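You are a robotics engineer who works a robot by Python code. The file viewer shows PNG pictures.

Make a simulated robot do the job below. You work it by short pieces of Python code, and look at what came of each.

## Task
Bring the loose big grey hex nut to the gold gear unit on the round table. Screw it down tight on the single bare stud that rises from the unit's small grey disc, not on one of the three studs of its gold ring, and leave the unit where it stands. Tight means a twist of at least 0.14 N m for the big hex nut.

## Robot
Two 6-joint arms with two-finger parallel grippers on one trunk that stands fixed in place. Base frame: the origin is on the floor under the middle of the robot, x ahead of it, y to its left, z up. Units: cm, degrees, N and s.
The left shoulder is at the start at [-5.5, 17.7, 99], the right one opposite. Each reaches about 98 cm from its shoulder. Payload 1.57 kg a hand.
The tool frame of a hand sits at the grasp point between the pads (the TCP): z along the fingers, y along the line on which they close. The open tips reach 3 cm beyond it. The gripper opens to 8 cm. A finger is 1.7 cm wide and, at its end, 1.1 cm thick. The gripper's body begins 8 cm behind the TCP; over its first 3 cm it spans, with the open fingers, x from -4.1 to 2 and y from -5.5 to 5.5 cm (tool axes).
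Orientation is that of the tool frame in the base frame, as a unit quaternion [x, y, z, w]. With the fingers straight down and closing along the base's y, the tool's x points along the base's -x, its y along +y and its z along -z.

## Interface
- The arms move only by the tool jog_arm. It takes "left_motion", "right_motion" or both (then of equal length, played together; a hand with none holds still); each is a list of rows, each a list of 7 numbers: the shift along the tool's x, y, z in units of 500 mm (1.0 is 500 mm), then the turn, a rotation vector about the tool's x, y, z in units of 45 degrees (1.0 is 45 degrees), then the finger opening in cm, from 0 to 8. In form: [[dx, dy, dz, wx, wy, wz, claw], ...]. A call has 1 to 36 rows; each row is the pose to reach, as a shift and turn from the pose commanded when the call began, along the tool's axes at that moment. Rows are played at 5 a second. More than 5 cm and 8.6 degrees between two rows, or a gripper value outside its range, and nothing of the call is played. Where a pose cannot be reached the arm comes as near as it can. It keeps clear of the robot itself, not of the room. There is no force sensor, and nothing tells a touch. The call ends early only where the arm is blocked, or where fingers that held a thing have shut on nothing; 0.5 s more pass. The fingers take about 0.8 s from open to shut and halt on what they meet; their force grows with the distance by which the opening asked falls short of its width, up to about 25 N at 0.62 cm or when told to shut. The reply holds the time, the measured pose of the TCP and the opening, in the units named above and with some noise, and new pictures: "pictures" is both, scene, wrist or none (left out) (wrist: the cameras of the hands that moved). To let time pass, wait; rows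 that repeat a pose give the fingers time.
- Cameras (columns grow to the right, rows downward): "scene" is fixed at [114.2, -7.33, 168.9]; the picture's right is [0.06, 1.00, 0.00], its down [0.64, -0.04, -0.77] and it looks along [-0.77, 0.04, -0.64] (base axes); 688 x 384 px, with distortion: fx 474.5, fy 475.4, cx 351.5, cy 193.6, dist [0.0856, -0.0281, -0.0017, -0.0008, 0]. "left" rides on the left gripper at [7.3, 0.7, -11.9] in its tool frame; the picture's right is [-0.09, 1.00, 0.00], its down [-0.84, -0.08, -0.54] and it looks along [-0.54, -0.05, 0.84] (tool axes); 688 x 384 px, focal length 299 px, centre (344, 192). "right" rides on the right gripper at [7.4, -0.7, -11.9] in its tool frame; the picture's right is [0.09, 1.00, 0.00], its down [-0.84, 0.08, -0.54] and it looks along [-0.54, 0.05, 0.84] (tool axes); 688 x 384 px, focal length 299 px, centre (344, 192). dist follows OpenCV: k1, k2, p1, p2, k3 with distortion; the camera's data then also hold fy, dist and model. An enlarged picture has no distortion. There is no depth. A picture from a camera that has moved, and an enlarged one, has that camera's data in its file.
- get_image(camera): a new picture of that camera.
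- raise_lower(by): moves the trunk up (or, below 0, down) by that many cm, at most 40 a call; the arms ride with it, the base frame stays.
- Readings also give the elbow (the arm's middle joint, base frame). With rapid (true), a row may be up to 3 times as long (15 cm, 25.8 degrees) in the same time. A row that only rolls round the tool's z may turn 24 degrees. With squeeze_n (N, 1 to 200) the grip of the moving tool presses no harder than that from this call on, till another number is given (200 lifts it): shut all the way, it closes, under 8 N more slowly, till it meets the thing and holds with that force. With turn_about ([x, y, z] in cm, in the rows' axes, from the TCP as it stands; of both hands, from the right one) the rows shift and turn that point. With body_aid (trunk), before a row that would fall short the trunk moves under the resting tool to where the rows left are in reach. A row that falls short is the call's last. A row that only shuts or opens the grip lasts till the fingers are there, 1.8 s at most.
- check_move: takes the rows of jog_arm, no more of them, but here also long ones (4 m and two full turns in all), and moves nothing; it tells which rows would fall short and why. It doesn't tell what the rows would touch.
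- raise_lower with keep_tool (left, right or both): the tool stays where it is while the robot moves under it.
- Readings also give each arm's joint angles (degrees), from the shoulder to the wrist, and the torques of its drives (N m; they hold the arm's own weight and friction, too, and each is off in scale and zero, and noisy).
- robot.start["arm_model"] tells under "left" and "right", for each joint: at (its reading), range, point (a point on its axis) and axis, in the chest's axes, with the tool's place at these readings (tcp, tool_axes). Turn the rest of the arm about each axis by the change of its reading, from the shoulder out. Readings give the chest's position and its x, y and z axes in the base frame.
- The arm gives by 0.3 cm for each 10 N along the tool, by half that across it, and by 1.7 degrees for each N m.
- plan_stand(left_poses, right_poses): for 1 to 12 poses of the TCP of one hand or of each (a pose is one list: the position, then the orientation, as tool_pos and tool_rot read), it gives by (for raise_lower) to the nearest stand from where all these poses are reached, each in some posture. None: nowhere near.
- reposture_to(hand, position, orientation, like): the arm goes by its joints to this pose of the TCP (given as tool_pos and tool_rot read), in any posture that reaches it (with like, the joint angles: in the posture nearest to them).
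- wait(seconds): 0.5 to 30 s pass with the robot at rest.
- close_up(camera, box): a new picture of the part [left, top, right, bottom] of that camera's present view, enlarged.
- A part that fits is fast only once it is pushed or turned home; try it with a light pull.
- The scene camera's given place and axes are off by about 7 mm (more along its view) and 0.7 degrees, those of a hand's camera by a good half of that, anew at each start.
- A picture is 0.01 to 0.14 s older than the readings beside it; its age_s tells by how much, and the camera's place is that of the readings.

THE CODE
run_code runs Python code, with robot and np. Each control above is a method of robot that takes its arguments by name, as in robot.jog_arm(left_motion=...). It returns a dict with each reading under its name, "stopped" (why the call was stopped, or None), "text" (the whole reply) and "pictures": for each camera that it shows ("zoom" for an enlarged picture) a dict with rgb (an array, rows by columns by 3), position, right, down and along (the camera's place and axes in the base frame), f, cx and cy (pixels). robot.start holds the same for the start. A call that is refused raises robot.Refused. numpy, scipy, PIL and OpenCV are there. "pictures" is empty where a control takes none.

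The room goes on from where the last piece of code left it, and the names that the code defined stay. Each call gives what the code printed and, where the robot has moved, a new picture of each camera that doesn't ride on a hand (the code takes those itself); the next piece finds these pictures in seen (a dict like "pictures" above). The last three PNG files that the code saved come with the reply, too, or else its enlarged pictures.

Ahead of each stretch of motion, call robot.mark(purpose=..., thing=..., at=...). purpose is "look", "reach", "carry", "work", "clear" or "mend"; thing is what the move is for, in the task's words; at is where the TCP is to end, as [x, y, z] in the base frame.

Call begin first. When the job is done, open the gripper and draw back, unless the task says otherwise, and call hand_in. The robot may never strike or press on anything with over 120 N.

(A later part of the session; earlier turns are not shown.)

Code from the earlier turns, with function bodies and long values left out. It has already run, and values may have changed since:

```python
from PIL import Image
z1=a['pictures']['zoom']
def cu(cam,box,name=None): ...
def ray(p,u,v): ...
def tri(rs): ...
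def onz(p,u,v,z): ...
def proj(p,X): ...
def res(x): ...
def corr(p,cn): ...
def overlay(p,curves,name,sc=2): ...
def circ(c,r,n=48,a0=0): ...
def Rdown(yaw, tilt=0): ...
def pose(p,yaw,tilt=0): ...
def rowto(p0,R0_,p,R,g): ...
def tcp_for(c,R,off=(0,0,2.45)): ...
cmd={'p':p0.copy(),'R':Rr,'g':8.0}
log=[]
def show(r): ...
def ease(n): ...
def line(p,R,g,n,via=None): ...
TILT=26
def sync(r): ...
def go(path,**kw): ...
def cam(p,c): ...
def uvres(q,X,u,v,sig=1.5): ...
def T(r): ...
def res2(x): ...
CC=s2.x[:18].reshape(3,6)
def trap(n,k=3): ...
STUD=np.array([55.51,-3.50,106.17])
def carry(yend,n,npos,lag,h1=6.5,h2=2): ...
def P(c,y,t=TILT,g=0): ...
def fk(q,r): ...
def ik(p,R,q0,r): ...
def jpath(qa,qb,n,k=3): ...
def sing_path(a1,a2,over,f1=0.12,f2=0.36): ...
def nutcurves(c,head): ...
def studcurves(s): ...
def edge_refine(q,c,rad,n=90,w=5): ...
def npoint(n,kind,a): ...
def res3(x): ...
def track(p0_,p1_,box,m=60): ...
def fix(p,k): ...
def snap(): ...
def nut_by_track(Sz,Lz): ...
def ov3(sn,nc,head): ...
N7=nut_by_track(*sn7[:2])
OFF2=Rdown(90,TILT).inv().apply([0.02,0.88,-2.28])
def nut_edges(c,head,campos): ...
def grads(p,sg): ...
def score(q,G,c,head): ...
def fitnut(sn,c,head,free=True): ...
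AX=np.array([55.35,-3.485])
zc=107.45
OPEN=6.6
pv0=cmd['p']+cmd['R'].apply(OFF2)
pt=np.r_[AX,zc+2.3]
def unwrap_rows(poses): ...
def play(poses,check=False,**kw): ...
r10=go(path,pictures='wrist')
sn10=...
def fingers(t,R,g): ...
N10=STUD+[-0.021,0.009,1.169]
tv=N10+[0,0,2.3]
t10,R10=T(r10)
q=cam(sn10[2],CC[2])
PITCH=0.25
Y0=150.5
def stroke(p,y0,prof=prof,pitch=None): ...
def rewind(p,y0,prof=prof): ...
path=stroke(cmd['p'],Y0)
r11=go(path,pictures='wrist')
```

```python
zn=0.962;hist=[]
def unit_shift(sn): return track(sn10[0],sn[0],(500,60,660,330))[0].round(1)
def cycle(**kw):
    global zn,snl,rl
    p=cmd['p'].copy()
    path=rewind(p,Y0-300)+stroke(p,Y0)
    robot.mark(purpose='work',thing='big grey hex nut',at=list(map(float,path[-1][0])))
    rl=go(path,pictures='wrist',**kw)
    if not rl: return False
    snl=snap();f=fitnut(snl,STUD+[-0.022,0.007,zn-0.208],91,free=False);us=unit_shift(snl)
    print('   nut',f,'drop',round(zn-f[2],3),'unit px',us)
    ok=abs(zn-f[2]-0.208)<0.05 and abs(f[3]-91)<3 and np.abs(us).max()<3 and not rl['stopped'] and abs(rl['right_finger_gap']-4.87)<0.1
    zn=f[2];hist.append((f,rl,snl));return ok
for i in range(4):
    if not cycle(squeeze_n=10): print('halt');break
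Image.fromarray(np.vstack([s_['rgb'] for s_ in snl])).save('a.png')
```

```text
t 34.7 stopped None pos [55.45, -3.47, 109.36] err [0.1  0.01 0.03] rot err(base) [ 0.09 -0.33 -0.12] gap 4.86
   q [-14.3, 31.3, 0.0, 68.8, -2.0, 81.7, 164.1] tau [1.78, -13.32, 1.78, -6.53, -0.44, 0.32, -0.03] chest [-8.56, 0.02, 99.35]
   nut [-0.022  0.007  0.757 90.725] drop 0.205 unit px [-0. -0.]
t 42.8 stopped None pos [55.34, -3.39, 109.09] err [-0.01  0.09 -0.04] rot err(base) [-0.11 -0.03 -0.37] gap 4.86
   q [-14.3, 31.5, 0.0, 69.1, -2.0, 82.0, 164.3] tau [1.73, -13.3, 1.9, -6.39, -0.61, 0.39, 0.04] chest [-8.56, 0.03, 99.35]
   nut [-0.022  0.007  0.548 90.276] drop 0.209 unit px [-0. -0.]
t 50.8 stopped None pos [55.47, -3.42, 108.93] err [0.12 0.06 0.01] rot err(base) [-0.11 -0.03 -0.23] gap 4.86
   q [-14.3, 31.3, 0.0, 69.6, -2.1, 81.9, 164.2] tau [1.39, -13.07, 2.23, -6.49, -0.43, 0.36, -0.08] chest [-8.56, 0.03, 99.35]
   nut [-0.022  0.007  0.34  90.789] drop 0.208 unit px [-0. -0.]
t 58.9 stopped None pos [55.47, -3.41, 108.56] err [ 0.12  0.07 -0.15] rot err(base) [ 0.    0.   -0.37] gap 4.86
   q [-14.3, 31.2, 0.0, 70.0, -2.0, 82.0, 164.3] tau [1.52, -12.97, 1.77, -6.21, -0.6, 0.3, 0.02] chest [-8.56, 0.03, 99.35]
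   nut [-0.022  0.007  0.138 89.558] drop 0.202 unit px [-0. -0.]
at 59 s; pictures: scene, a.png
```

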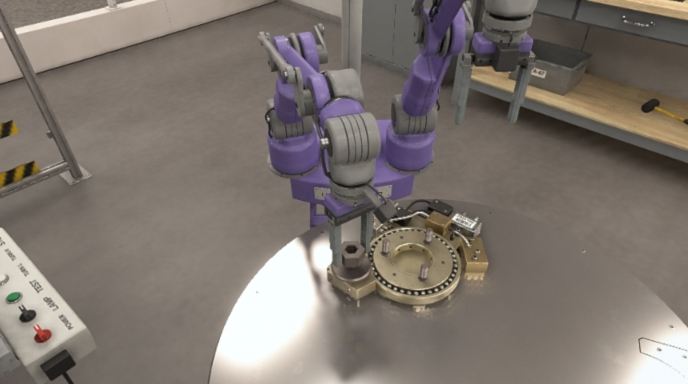

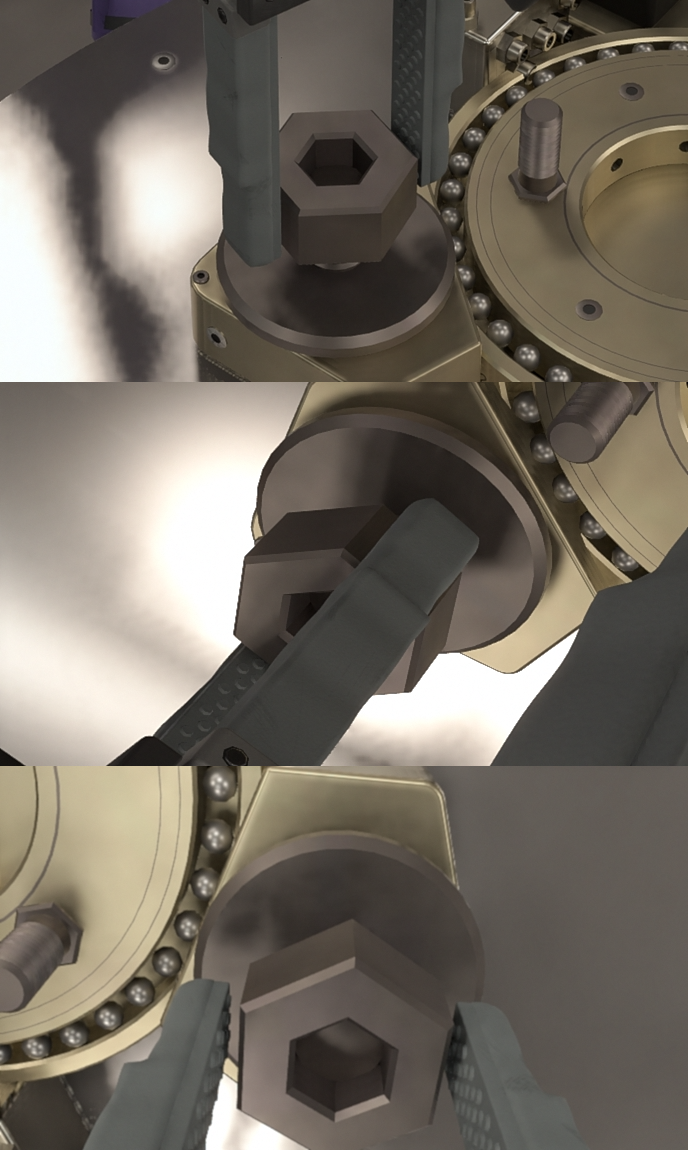

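```python
for i in range(5):
    if not cycle(): print('halt');break
Image.fromarray(np.vstack([s_['rgb'] for s_ in snl])).save('a.png')
```

```text
t 67.0 stopped None pos [55.37, -3.36, 108.42] err [ 0.02  0.12 -0.08] rot err(base) [ 0.2  -0.3  -0.23] gap 4.86
   q [-14.3, 30.8, 0.0, 70.7, -2.0, 81.7, 164.3] tau [1.84, -12.95, 1.95, -5.93, -0.46, 0.42, 0.06] chest [-8.56, 0.02, 99.35]
   nut [-0.022  0.007 -0.071 89.18 ] drop 0.209 unit px [-0. -0.]
t 75.0 stopped None pos [55.47, -3.43, 108.21] err [ 0.12  0.05 -0.08] rot err(base) [ 0.14 -0.08 -0.12] gap 4.86
   q [-14.3, 31.0, 0.0, 71.0, -1.9, 81.9, 164.0] tau [1.46, -14.04, 2.33, -6.51, -0.43, 0.26, -0.02] chest [-8.56, 0.02, 99.35]
   nut [-0.022  0.007 -0.287 90.083] drop 0.216 unit px [-0. -0.]
t 83.3 stopped None pos [55.38, -3.35, 108.06] err [ 0.03  0.13 -0.02] rot err(base) [-0.08 -0.14 -0.37] gap 4.86
   q [-14.3, 30.8, 0.0, 71.5, -2.0, 81.8, 164.2] tau [1.89, -12.7, 1.99, -6.11, -0.57, 0.36, 0.08] chest [-8.56, 0.03, 99.35]
   nut [-0.022  0.007 -0.493 89.003] drop 0.206 unit px [-0.1 -0. ]
t 91.4 stopped None pos [55.45, -3.4, 107.88] err [0.1  0.08 0.  ] rot err(base) [ 0.03 -0.11 -0.01] gap 4.86
   q [-14.3, 30.7, 0.0, 72.0, -2.0, 82.0, 163.9] tau [1.85, -13.44, 2.46, -6.2, -0.5, 0.36, 0.06] chest [-8.56, 0.03, 99.35]
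   nut [-0.022  0.007 -0.697 89.431] drop 0.204 unit px [-0.1  0. ]
t 99.4 stopped None pos [55.38, -3.38, 107.61] err [ 0.03  0.1  -0.06] rot err(base) [-0.08 -0.14 -0.23] gap 4.86
   q [-14.3, 30.6, 0.0, 72.5, -2.0, 81.8, 164.1] tau [1.59, -13.01, 2.12, -6.28, -0.44, 0.52, -0.05] chest [-8.56, 0.03, 99.35]
   nut [-0.022  0.007 -0.901 89.126] drop 0.204 unit px [-0.1  0. ]
at 99 s; pictures: scene, a.png
```

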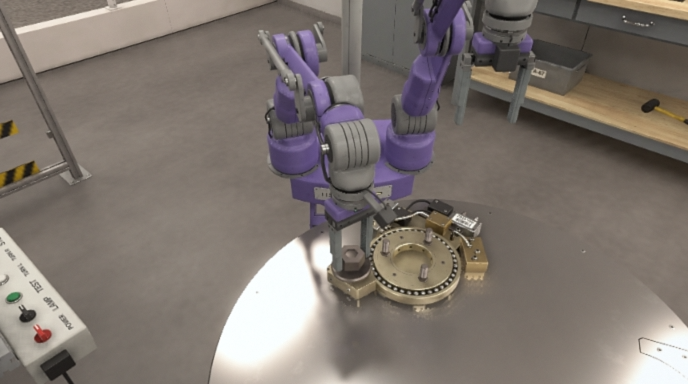

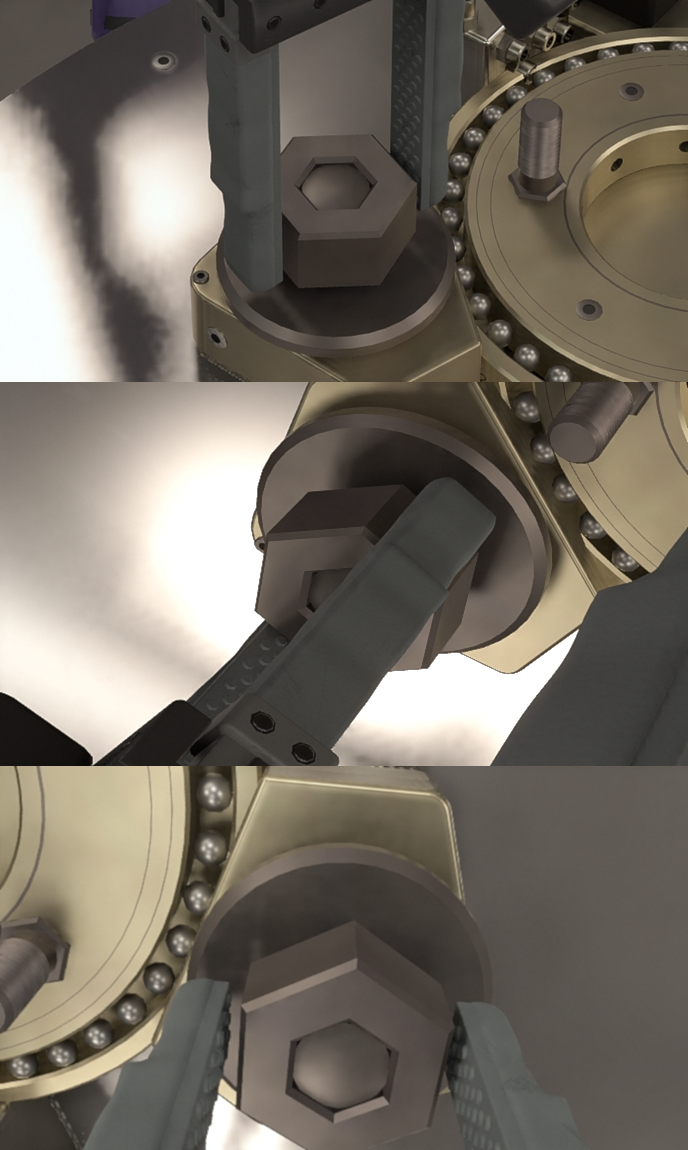

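```python
def steps(a,mx=23):
    n=int(np.ceil(a/mx))+(1 if a>mx else 0);v=np.ones(n)
    if n>2: v[0]=v[-1]=.5
    return np.cumsum(v)/v.sum()*a
def measure(exp_z,exp_head):
    global snl
    snl=snap();f=fitnut(snl,STUD+[-0.022,0.007,exp_z],exp_head,free=False)
    print('   nut z',f[2],'head',f[3],'lag',round(f[3]-exp_head,1),'unit px',unit_shift(snl),'tau7',rl['right_joint torques'][6]);return f
def turn(a,regrip=False,mx=23,**kw):
    global yaw,rl,zn,head
    p=cmd['p'].copy();path=[]
    if regrip:
        path=rewind(p,yaw,steps(Y0-yaw))+[(p,Rdown(Y0),0)];yaw=Y0
    path+=stroke(p,yaw,steps(a,mx))[1:]
    robot.mark(purpose='work',thing='big grey hex nut',at=list(map(float,path[-1][0])))
    rl=go(path,pictures='wrist',**kw);yaw-=a
    f=measure(zn-PITCH*a/360,head-a);lag=f[3]-(head-a);zn,head=f[2],f[3]
    return abs(lag)<2.5 and abs(rl['right_joint torques'][6])<0.13 and not rl['stopped']
if cycle():
    yaw=Y0-300;head=hist[-1][0][3]
    if turn(100,regrip=True): print(turn(200))
Image.fromarray(np.vstack([s_['rgb'] for s_ in snl])).save('a.png')
```

```text
t 107.5 stopped None pos [55.39, -3.41, 107.43] err [ 0.04  0.07 -0.03] rot err(base) [ 0.14 -0.08 -0.34] gap 4.86
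   q [-14.2, 30.5, 0.0, 72.9, -1.9, 81.9, 164.3] tau [1.79, -13.22, 2.0, -6.38, -0.53, 0.23, 0.04] chest [-8.56, 0.03, 99.35]
   nut [-0.022  0.007 -1.113 88.52 ] drop 0.212 unit px [-0.1  0. ]
t 114.3 stopped None pos [55.33, -3.49, 107.31] err [-0.02 -0.01 -0.08] rot err(base) [-0.15  0.05 -0.09] gap 4.86
   q [-14.2, 30.5, 0.0, 73.1, -2.1, 82.1, -36.1] tau [0.28, -12.48, 1.91, -6.32, -0.28, -1.06, -0.01] chest [-8.61, 0.0, 99.35]
   nut z -1.193 head -11.502 lag -0.0 unit px [-0.1  0. ] tau7 -0.01
t 116.6 stopped None pos [55.37, -3.38, 107.19] err [ 0.02  0.1  -0.06] rot err(base) [ 0.06 -0.22 -0.12] gap 4.86
   q [-14.2, 30.3, 0.0, 73.4, -2.0, 81.8, 164.0] tau [1.87, -13.54, 2.02, -6.1, -0.42, 0.28, -0.06] chest [-8.56, 0.03, 99.35]
   nut z -1.38 head -211.836 lag -0.3 unit px [-0.1  0. ] tau7 -0.06
True
at 117 s; pictures: scene, a.png
```

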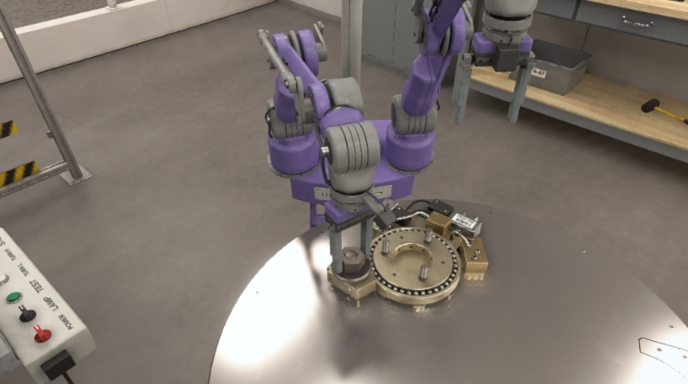

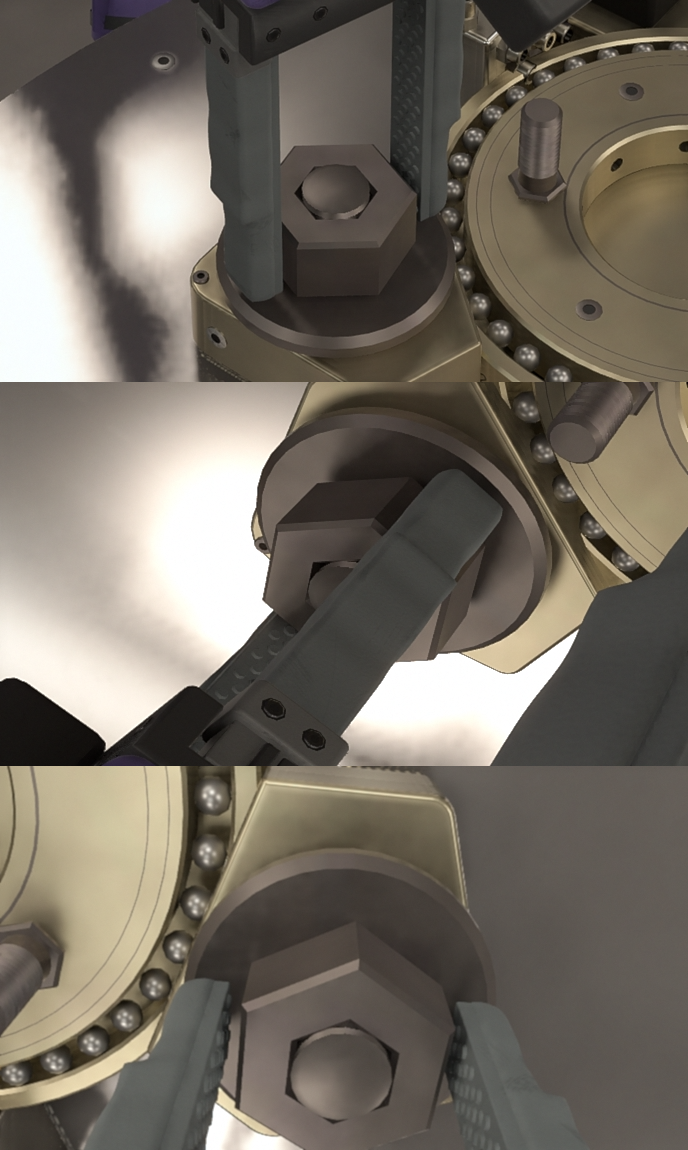

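```python
zn=-1.32
ok=turn(100,regrip=True)
while ok and yaw-30>=-152:
    ok=turn(30,mx=15)
print('yaw',yaw)
Image.fromarray(np.vstack([s_['rgb'] for s_ in snl])).save('a.png')
```

```text
t 123.4 stopped None pos [55.31, -3.36, 107.17] err [-0.04  0.12 -0.01] rot err(base) [-0.1  -0.05 -0.55] gap 4.86
   q [-14.3, 30.4, 0.0, 73.6, -2.2, 82.0, -35.6] tau [0.56, -12.18, 2.37, -6.44, -0.27, -0.83, 0.07] chest [-8.6, 0.0, 99.35]
   nut z -1.435 head -312.504 lag -0.7 unit px [-0.1 -0. ] tau7 0.07
t 124.3 stopped None pos [55.3, -3.34, 107.15] err [-0.05  0.15 -0.01] rot err(base) [-0.13  0.09 -0.35] gap 4.86
   q [-14.3, 30.4, 0.0, 73.6, -2.2, 82.1, -5.8] tau [2.29, -12.52, 1.78, -6.42, -0.63, -0.68, 0.01] chest [-8.59, 0.03, 99.35]
   nut z -1.465 head -342.269 lag 0.2 unit px [-0.1  0. ] tau7 0.01
t 125.2 stopped None pos [55.29, -3.32, 107.13] err [-0.06  0.17 -0.01] rot err(base) [-0.12 -0.1  -0.37] gap 4.86
   q [-14.3, 30.2, 0.0, 73.8, -2.2, 81.9, 24.3] tau [1.41, -12.71, 2.07, -6.41, -0.68, -0.38, -0.01] chest [-8.58, 0.03, 99.35]
   nut z -1.498 head -372.308 lag -0.0 unit px [-0.1  0. ] tau7 -0.01
t 126.1 stopped None pos [55.36, -3.34, 107.05] err [ 0.01  0.15 -0.07] rot err(base) [-0.22  0.08 -0.27] gap 4.86
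   q [-14.3, 30.4, 0.0, 73.7, -2.1, 82.1, 54.3] tau [2.41, -12.61, 1.89, -7.16, -0.58, -0.81, -0.06] chest [-8.58, 0.02, 99.35]
   nut z -1.533 head -402.275 lag 0.0 unit px [-0.1  0. ] tau7 -0.06
t 127.0 stopped None pos [55.38, -3.33, 107.02] err [ 0.03  0.15 -0.08] rot err(base) [-0.03  0.16  0.02] gap 4.86
   q [-14.3, 30.5, 0.0, 73.7, -2.0, 82.1, 84.0] tau [2.73, -12.71, 1.71, -6.13, -0.51, -0.64, 0.14] chest [-8.59, 0.02, 99.35]
   nut z -1.551 head -431.803 lag 0.5 unit px [-0.1  0. ] tau7 0.14
yaw -69.5
at 127 s; pictures: scene, a.png
```

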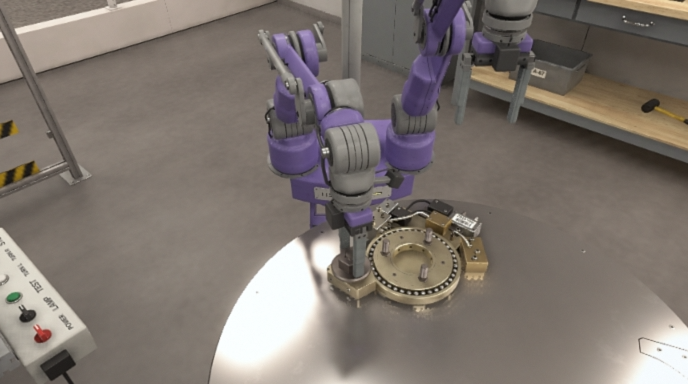

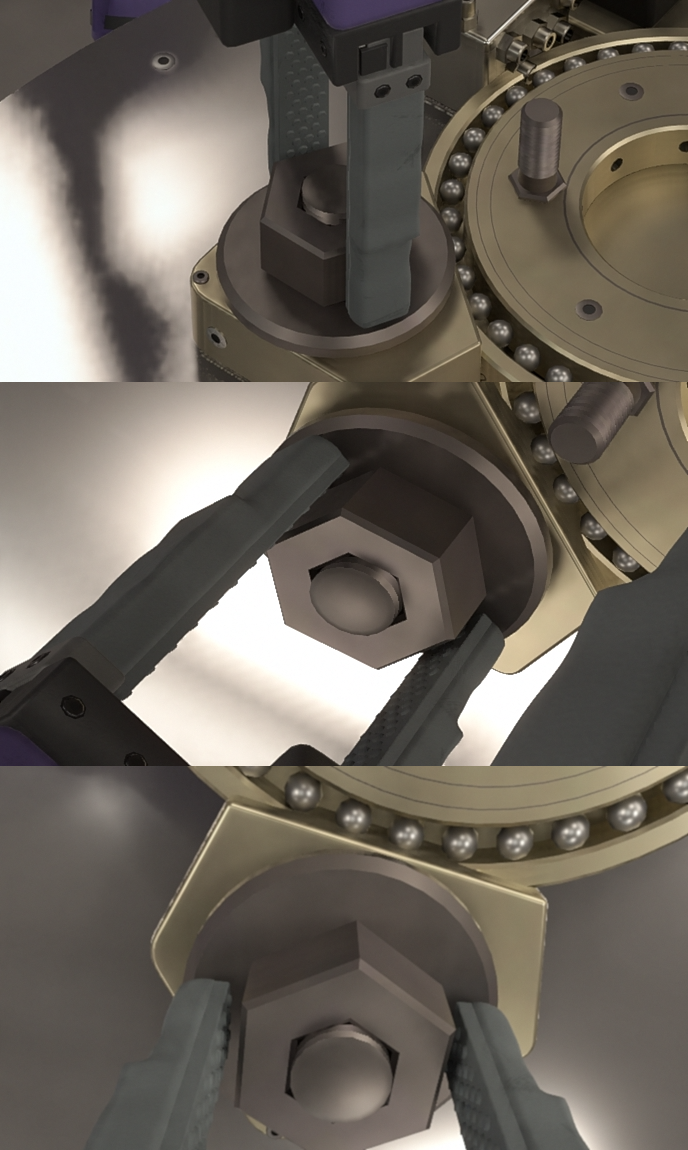

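```python
turn(12,mx=6)
Image.fromarray(np.vstack([s_['rgb'] for s_ in snl])).save('a.png')
```

```text
t 127.9 stopped None pos [55.39, -3.46, 107.01] err [ 0.04  0.02 -0.08] rot err(base) [0.16 0.01 0.1 ] gap 4.86
   q [-14.1, 30.2, 0.0, 73.8, -1.8, 81.9, 95.6] tau [1.36, -12.48, 2.6, -6.76, -0.27, 0.33, 0.17] chest [-8.55, 0.02, 99.36]
   nut z -1.57 head -440.877 lag 2.9 unit px [-0.1  0. ] tau7 0.17
at 128 s; pictures: scene, a.png
```

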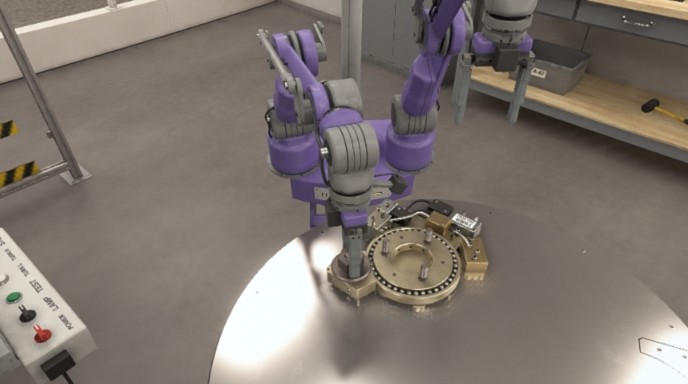

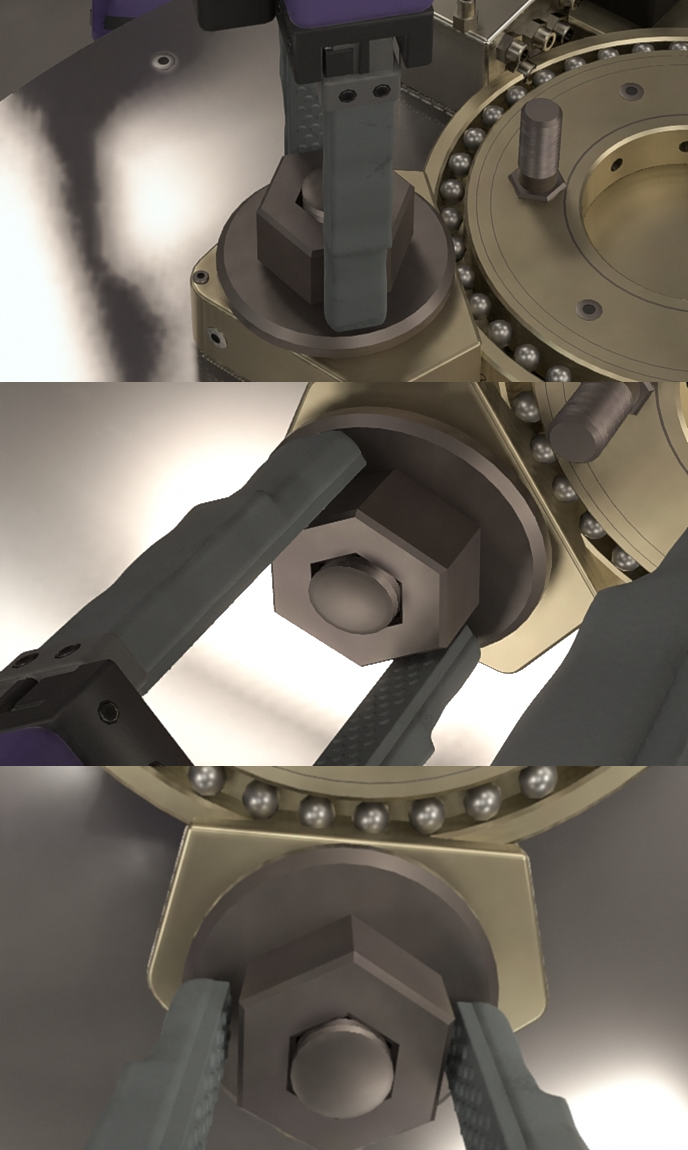

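```python
free=[r_['right_joint torques'][6] for r_ in log[:-2]];print('free tau7',np.mean(free).round(3),np.std(free).round(3))
turn(12,mx=4,squeeze_n=18)
Image.fromarray(np.vstack([s_['rgb'] for s_ in snl])).save('a.png')
```

```text
free tau7 -0.006 0.049
t 128.9 stopped None pos [55.37, -3.48, 107.01] err [ 0.02  0.   -0.07] rot err(base) [0.08 0.08 0.75] gap 4.85
   q [-14.1, 30.2, 0.0, 73.8, -1.8, 81.9, 107.0] tau [-0.08, -12.73, 2.19, -6.39, -0.04, 0.17, 0.32] chest [-8.57, 0.0, 99.35]
   nut z -1.577 head -448.602 lag 4.3 unit px [-0.1  0. ] tau7 0.32
at 129 s; pictures: scene, a.png
```

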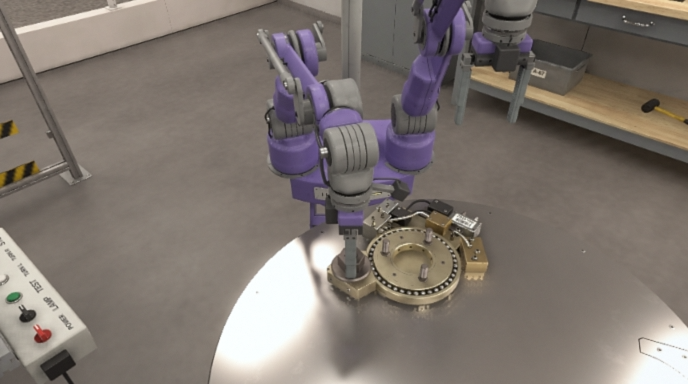

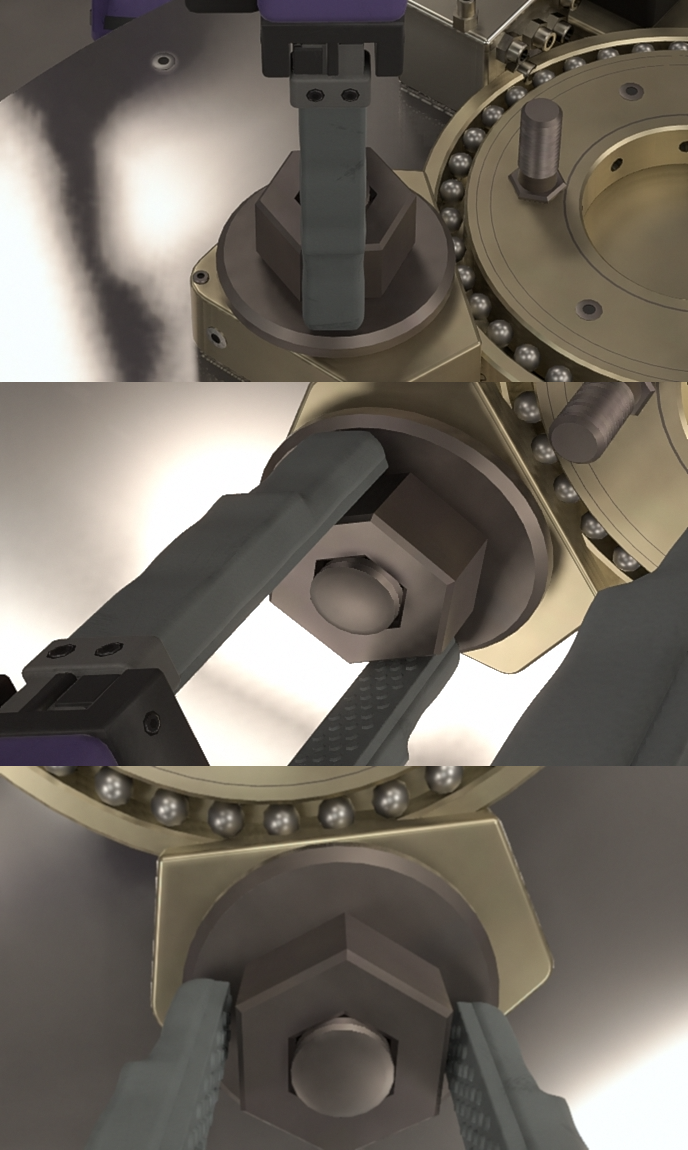

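```python
rl=robot.wait(seconds=0.5);show(rl);f=measure(zn,head)
```

```text
t 129.4 stopped None pos [55.37, -3.48, 107.01] err [ 0.02  0.   -0.07] rot err(base) [0.08 0.08 0.75] gap 4.87
   q [-14.1, 30.2, 0.0, 73.8, -1.8, 81.9, 107.1] tau [-0.04, -12.58, 1.78, -6.29, 0.03, -0.11, 0.26] chest [-8.57, 0.0, 99.35]
   nut z -1.576 head -448.704 lag -0.1 unit px [-0.1  0. ] tau7 0.26
at 129 s; pictures: scene, 258_zoom.png, 259_zoom.png, 260_zoom.png
```

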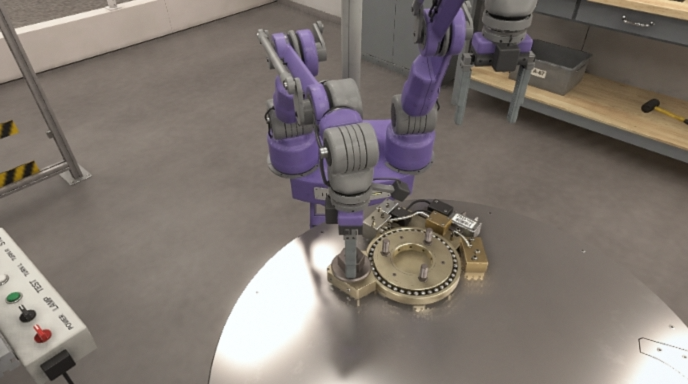

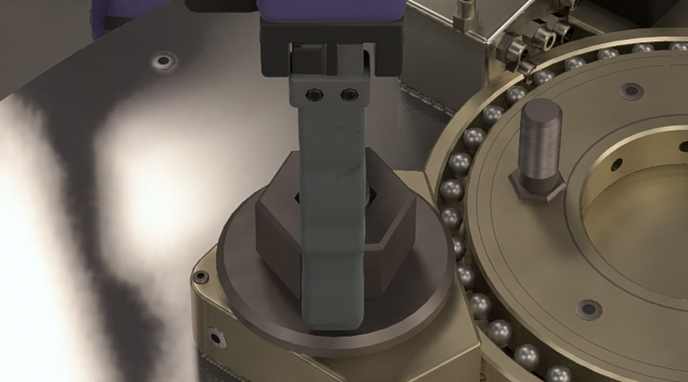

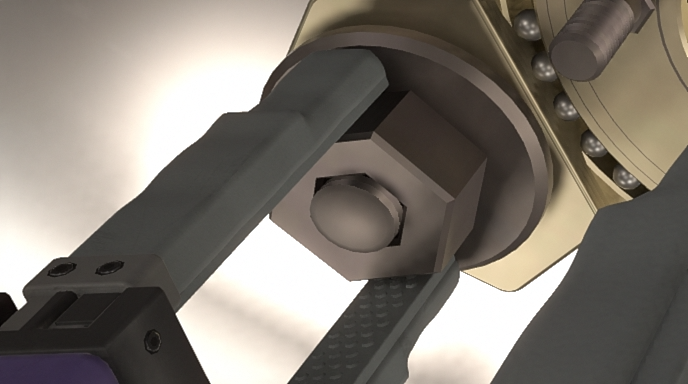

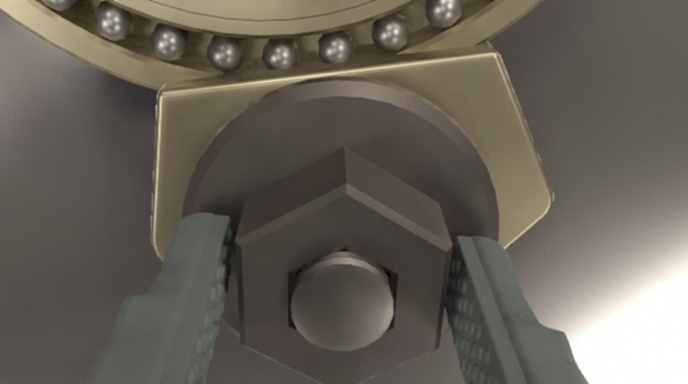

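```python
end=np.array([48,-12,120.]);p=cmd['p'].copy()
cmd['g']=OPEN
path=[(p,cmd['R'],OPEN)]+line(end,cmd['R'],8,9,via=p+[0,0,10])
robot.mark(purpose='clear',thing='big grey hex nut',at=list(map(float,end)))
rl=go(path,pictures='scene')
f=measure(zn,head)
fin=cu('scene',[310,190,500,320])
print('unit shift vs start (px)',track(z1,fin,(260,110,600,340)))
Image.fromarray(np.vstack([snl[0]['rgb'],snl[1]['rgb'],fin['rgb']])).save('a.png')
```

```text
t 132.3 stopped None pos [48.11, -12.04, 119.84] err [ 0.11 -0.04 -0.16] rot err(base) [-0.08 -0.08  0.26] gap 7.86
   q [-7.0, 18.5, 0.0, 56.1, -1.2, 81.8, 100.4] tau [-0.4, -10.14, 2.45, -6.0, -0.1, 0.14, 0.01] chest [-8.57, 0.0, 99.35]
   nut z -1.564 head -448.925 lag -0.3 unit px [-0.1  0. ] tau7 0.01
unit shift vs start (px) (array([-0.2175068 ,  0.08809976]), np.float32(0.9866983))
at 132 s; pictures: scene, a.png
```

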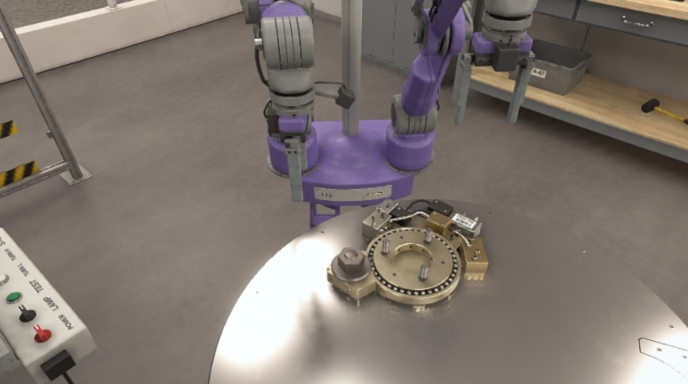

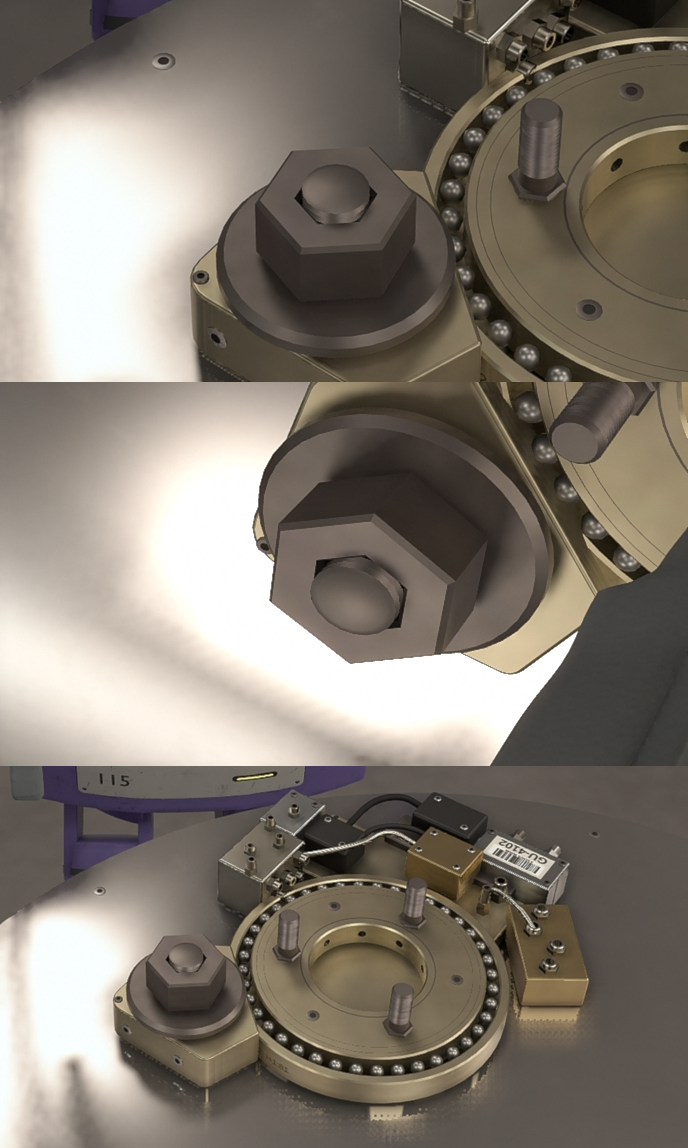

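Request:
hand_in()

```text
Handed in.
```

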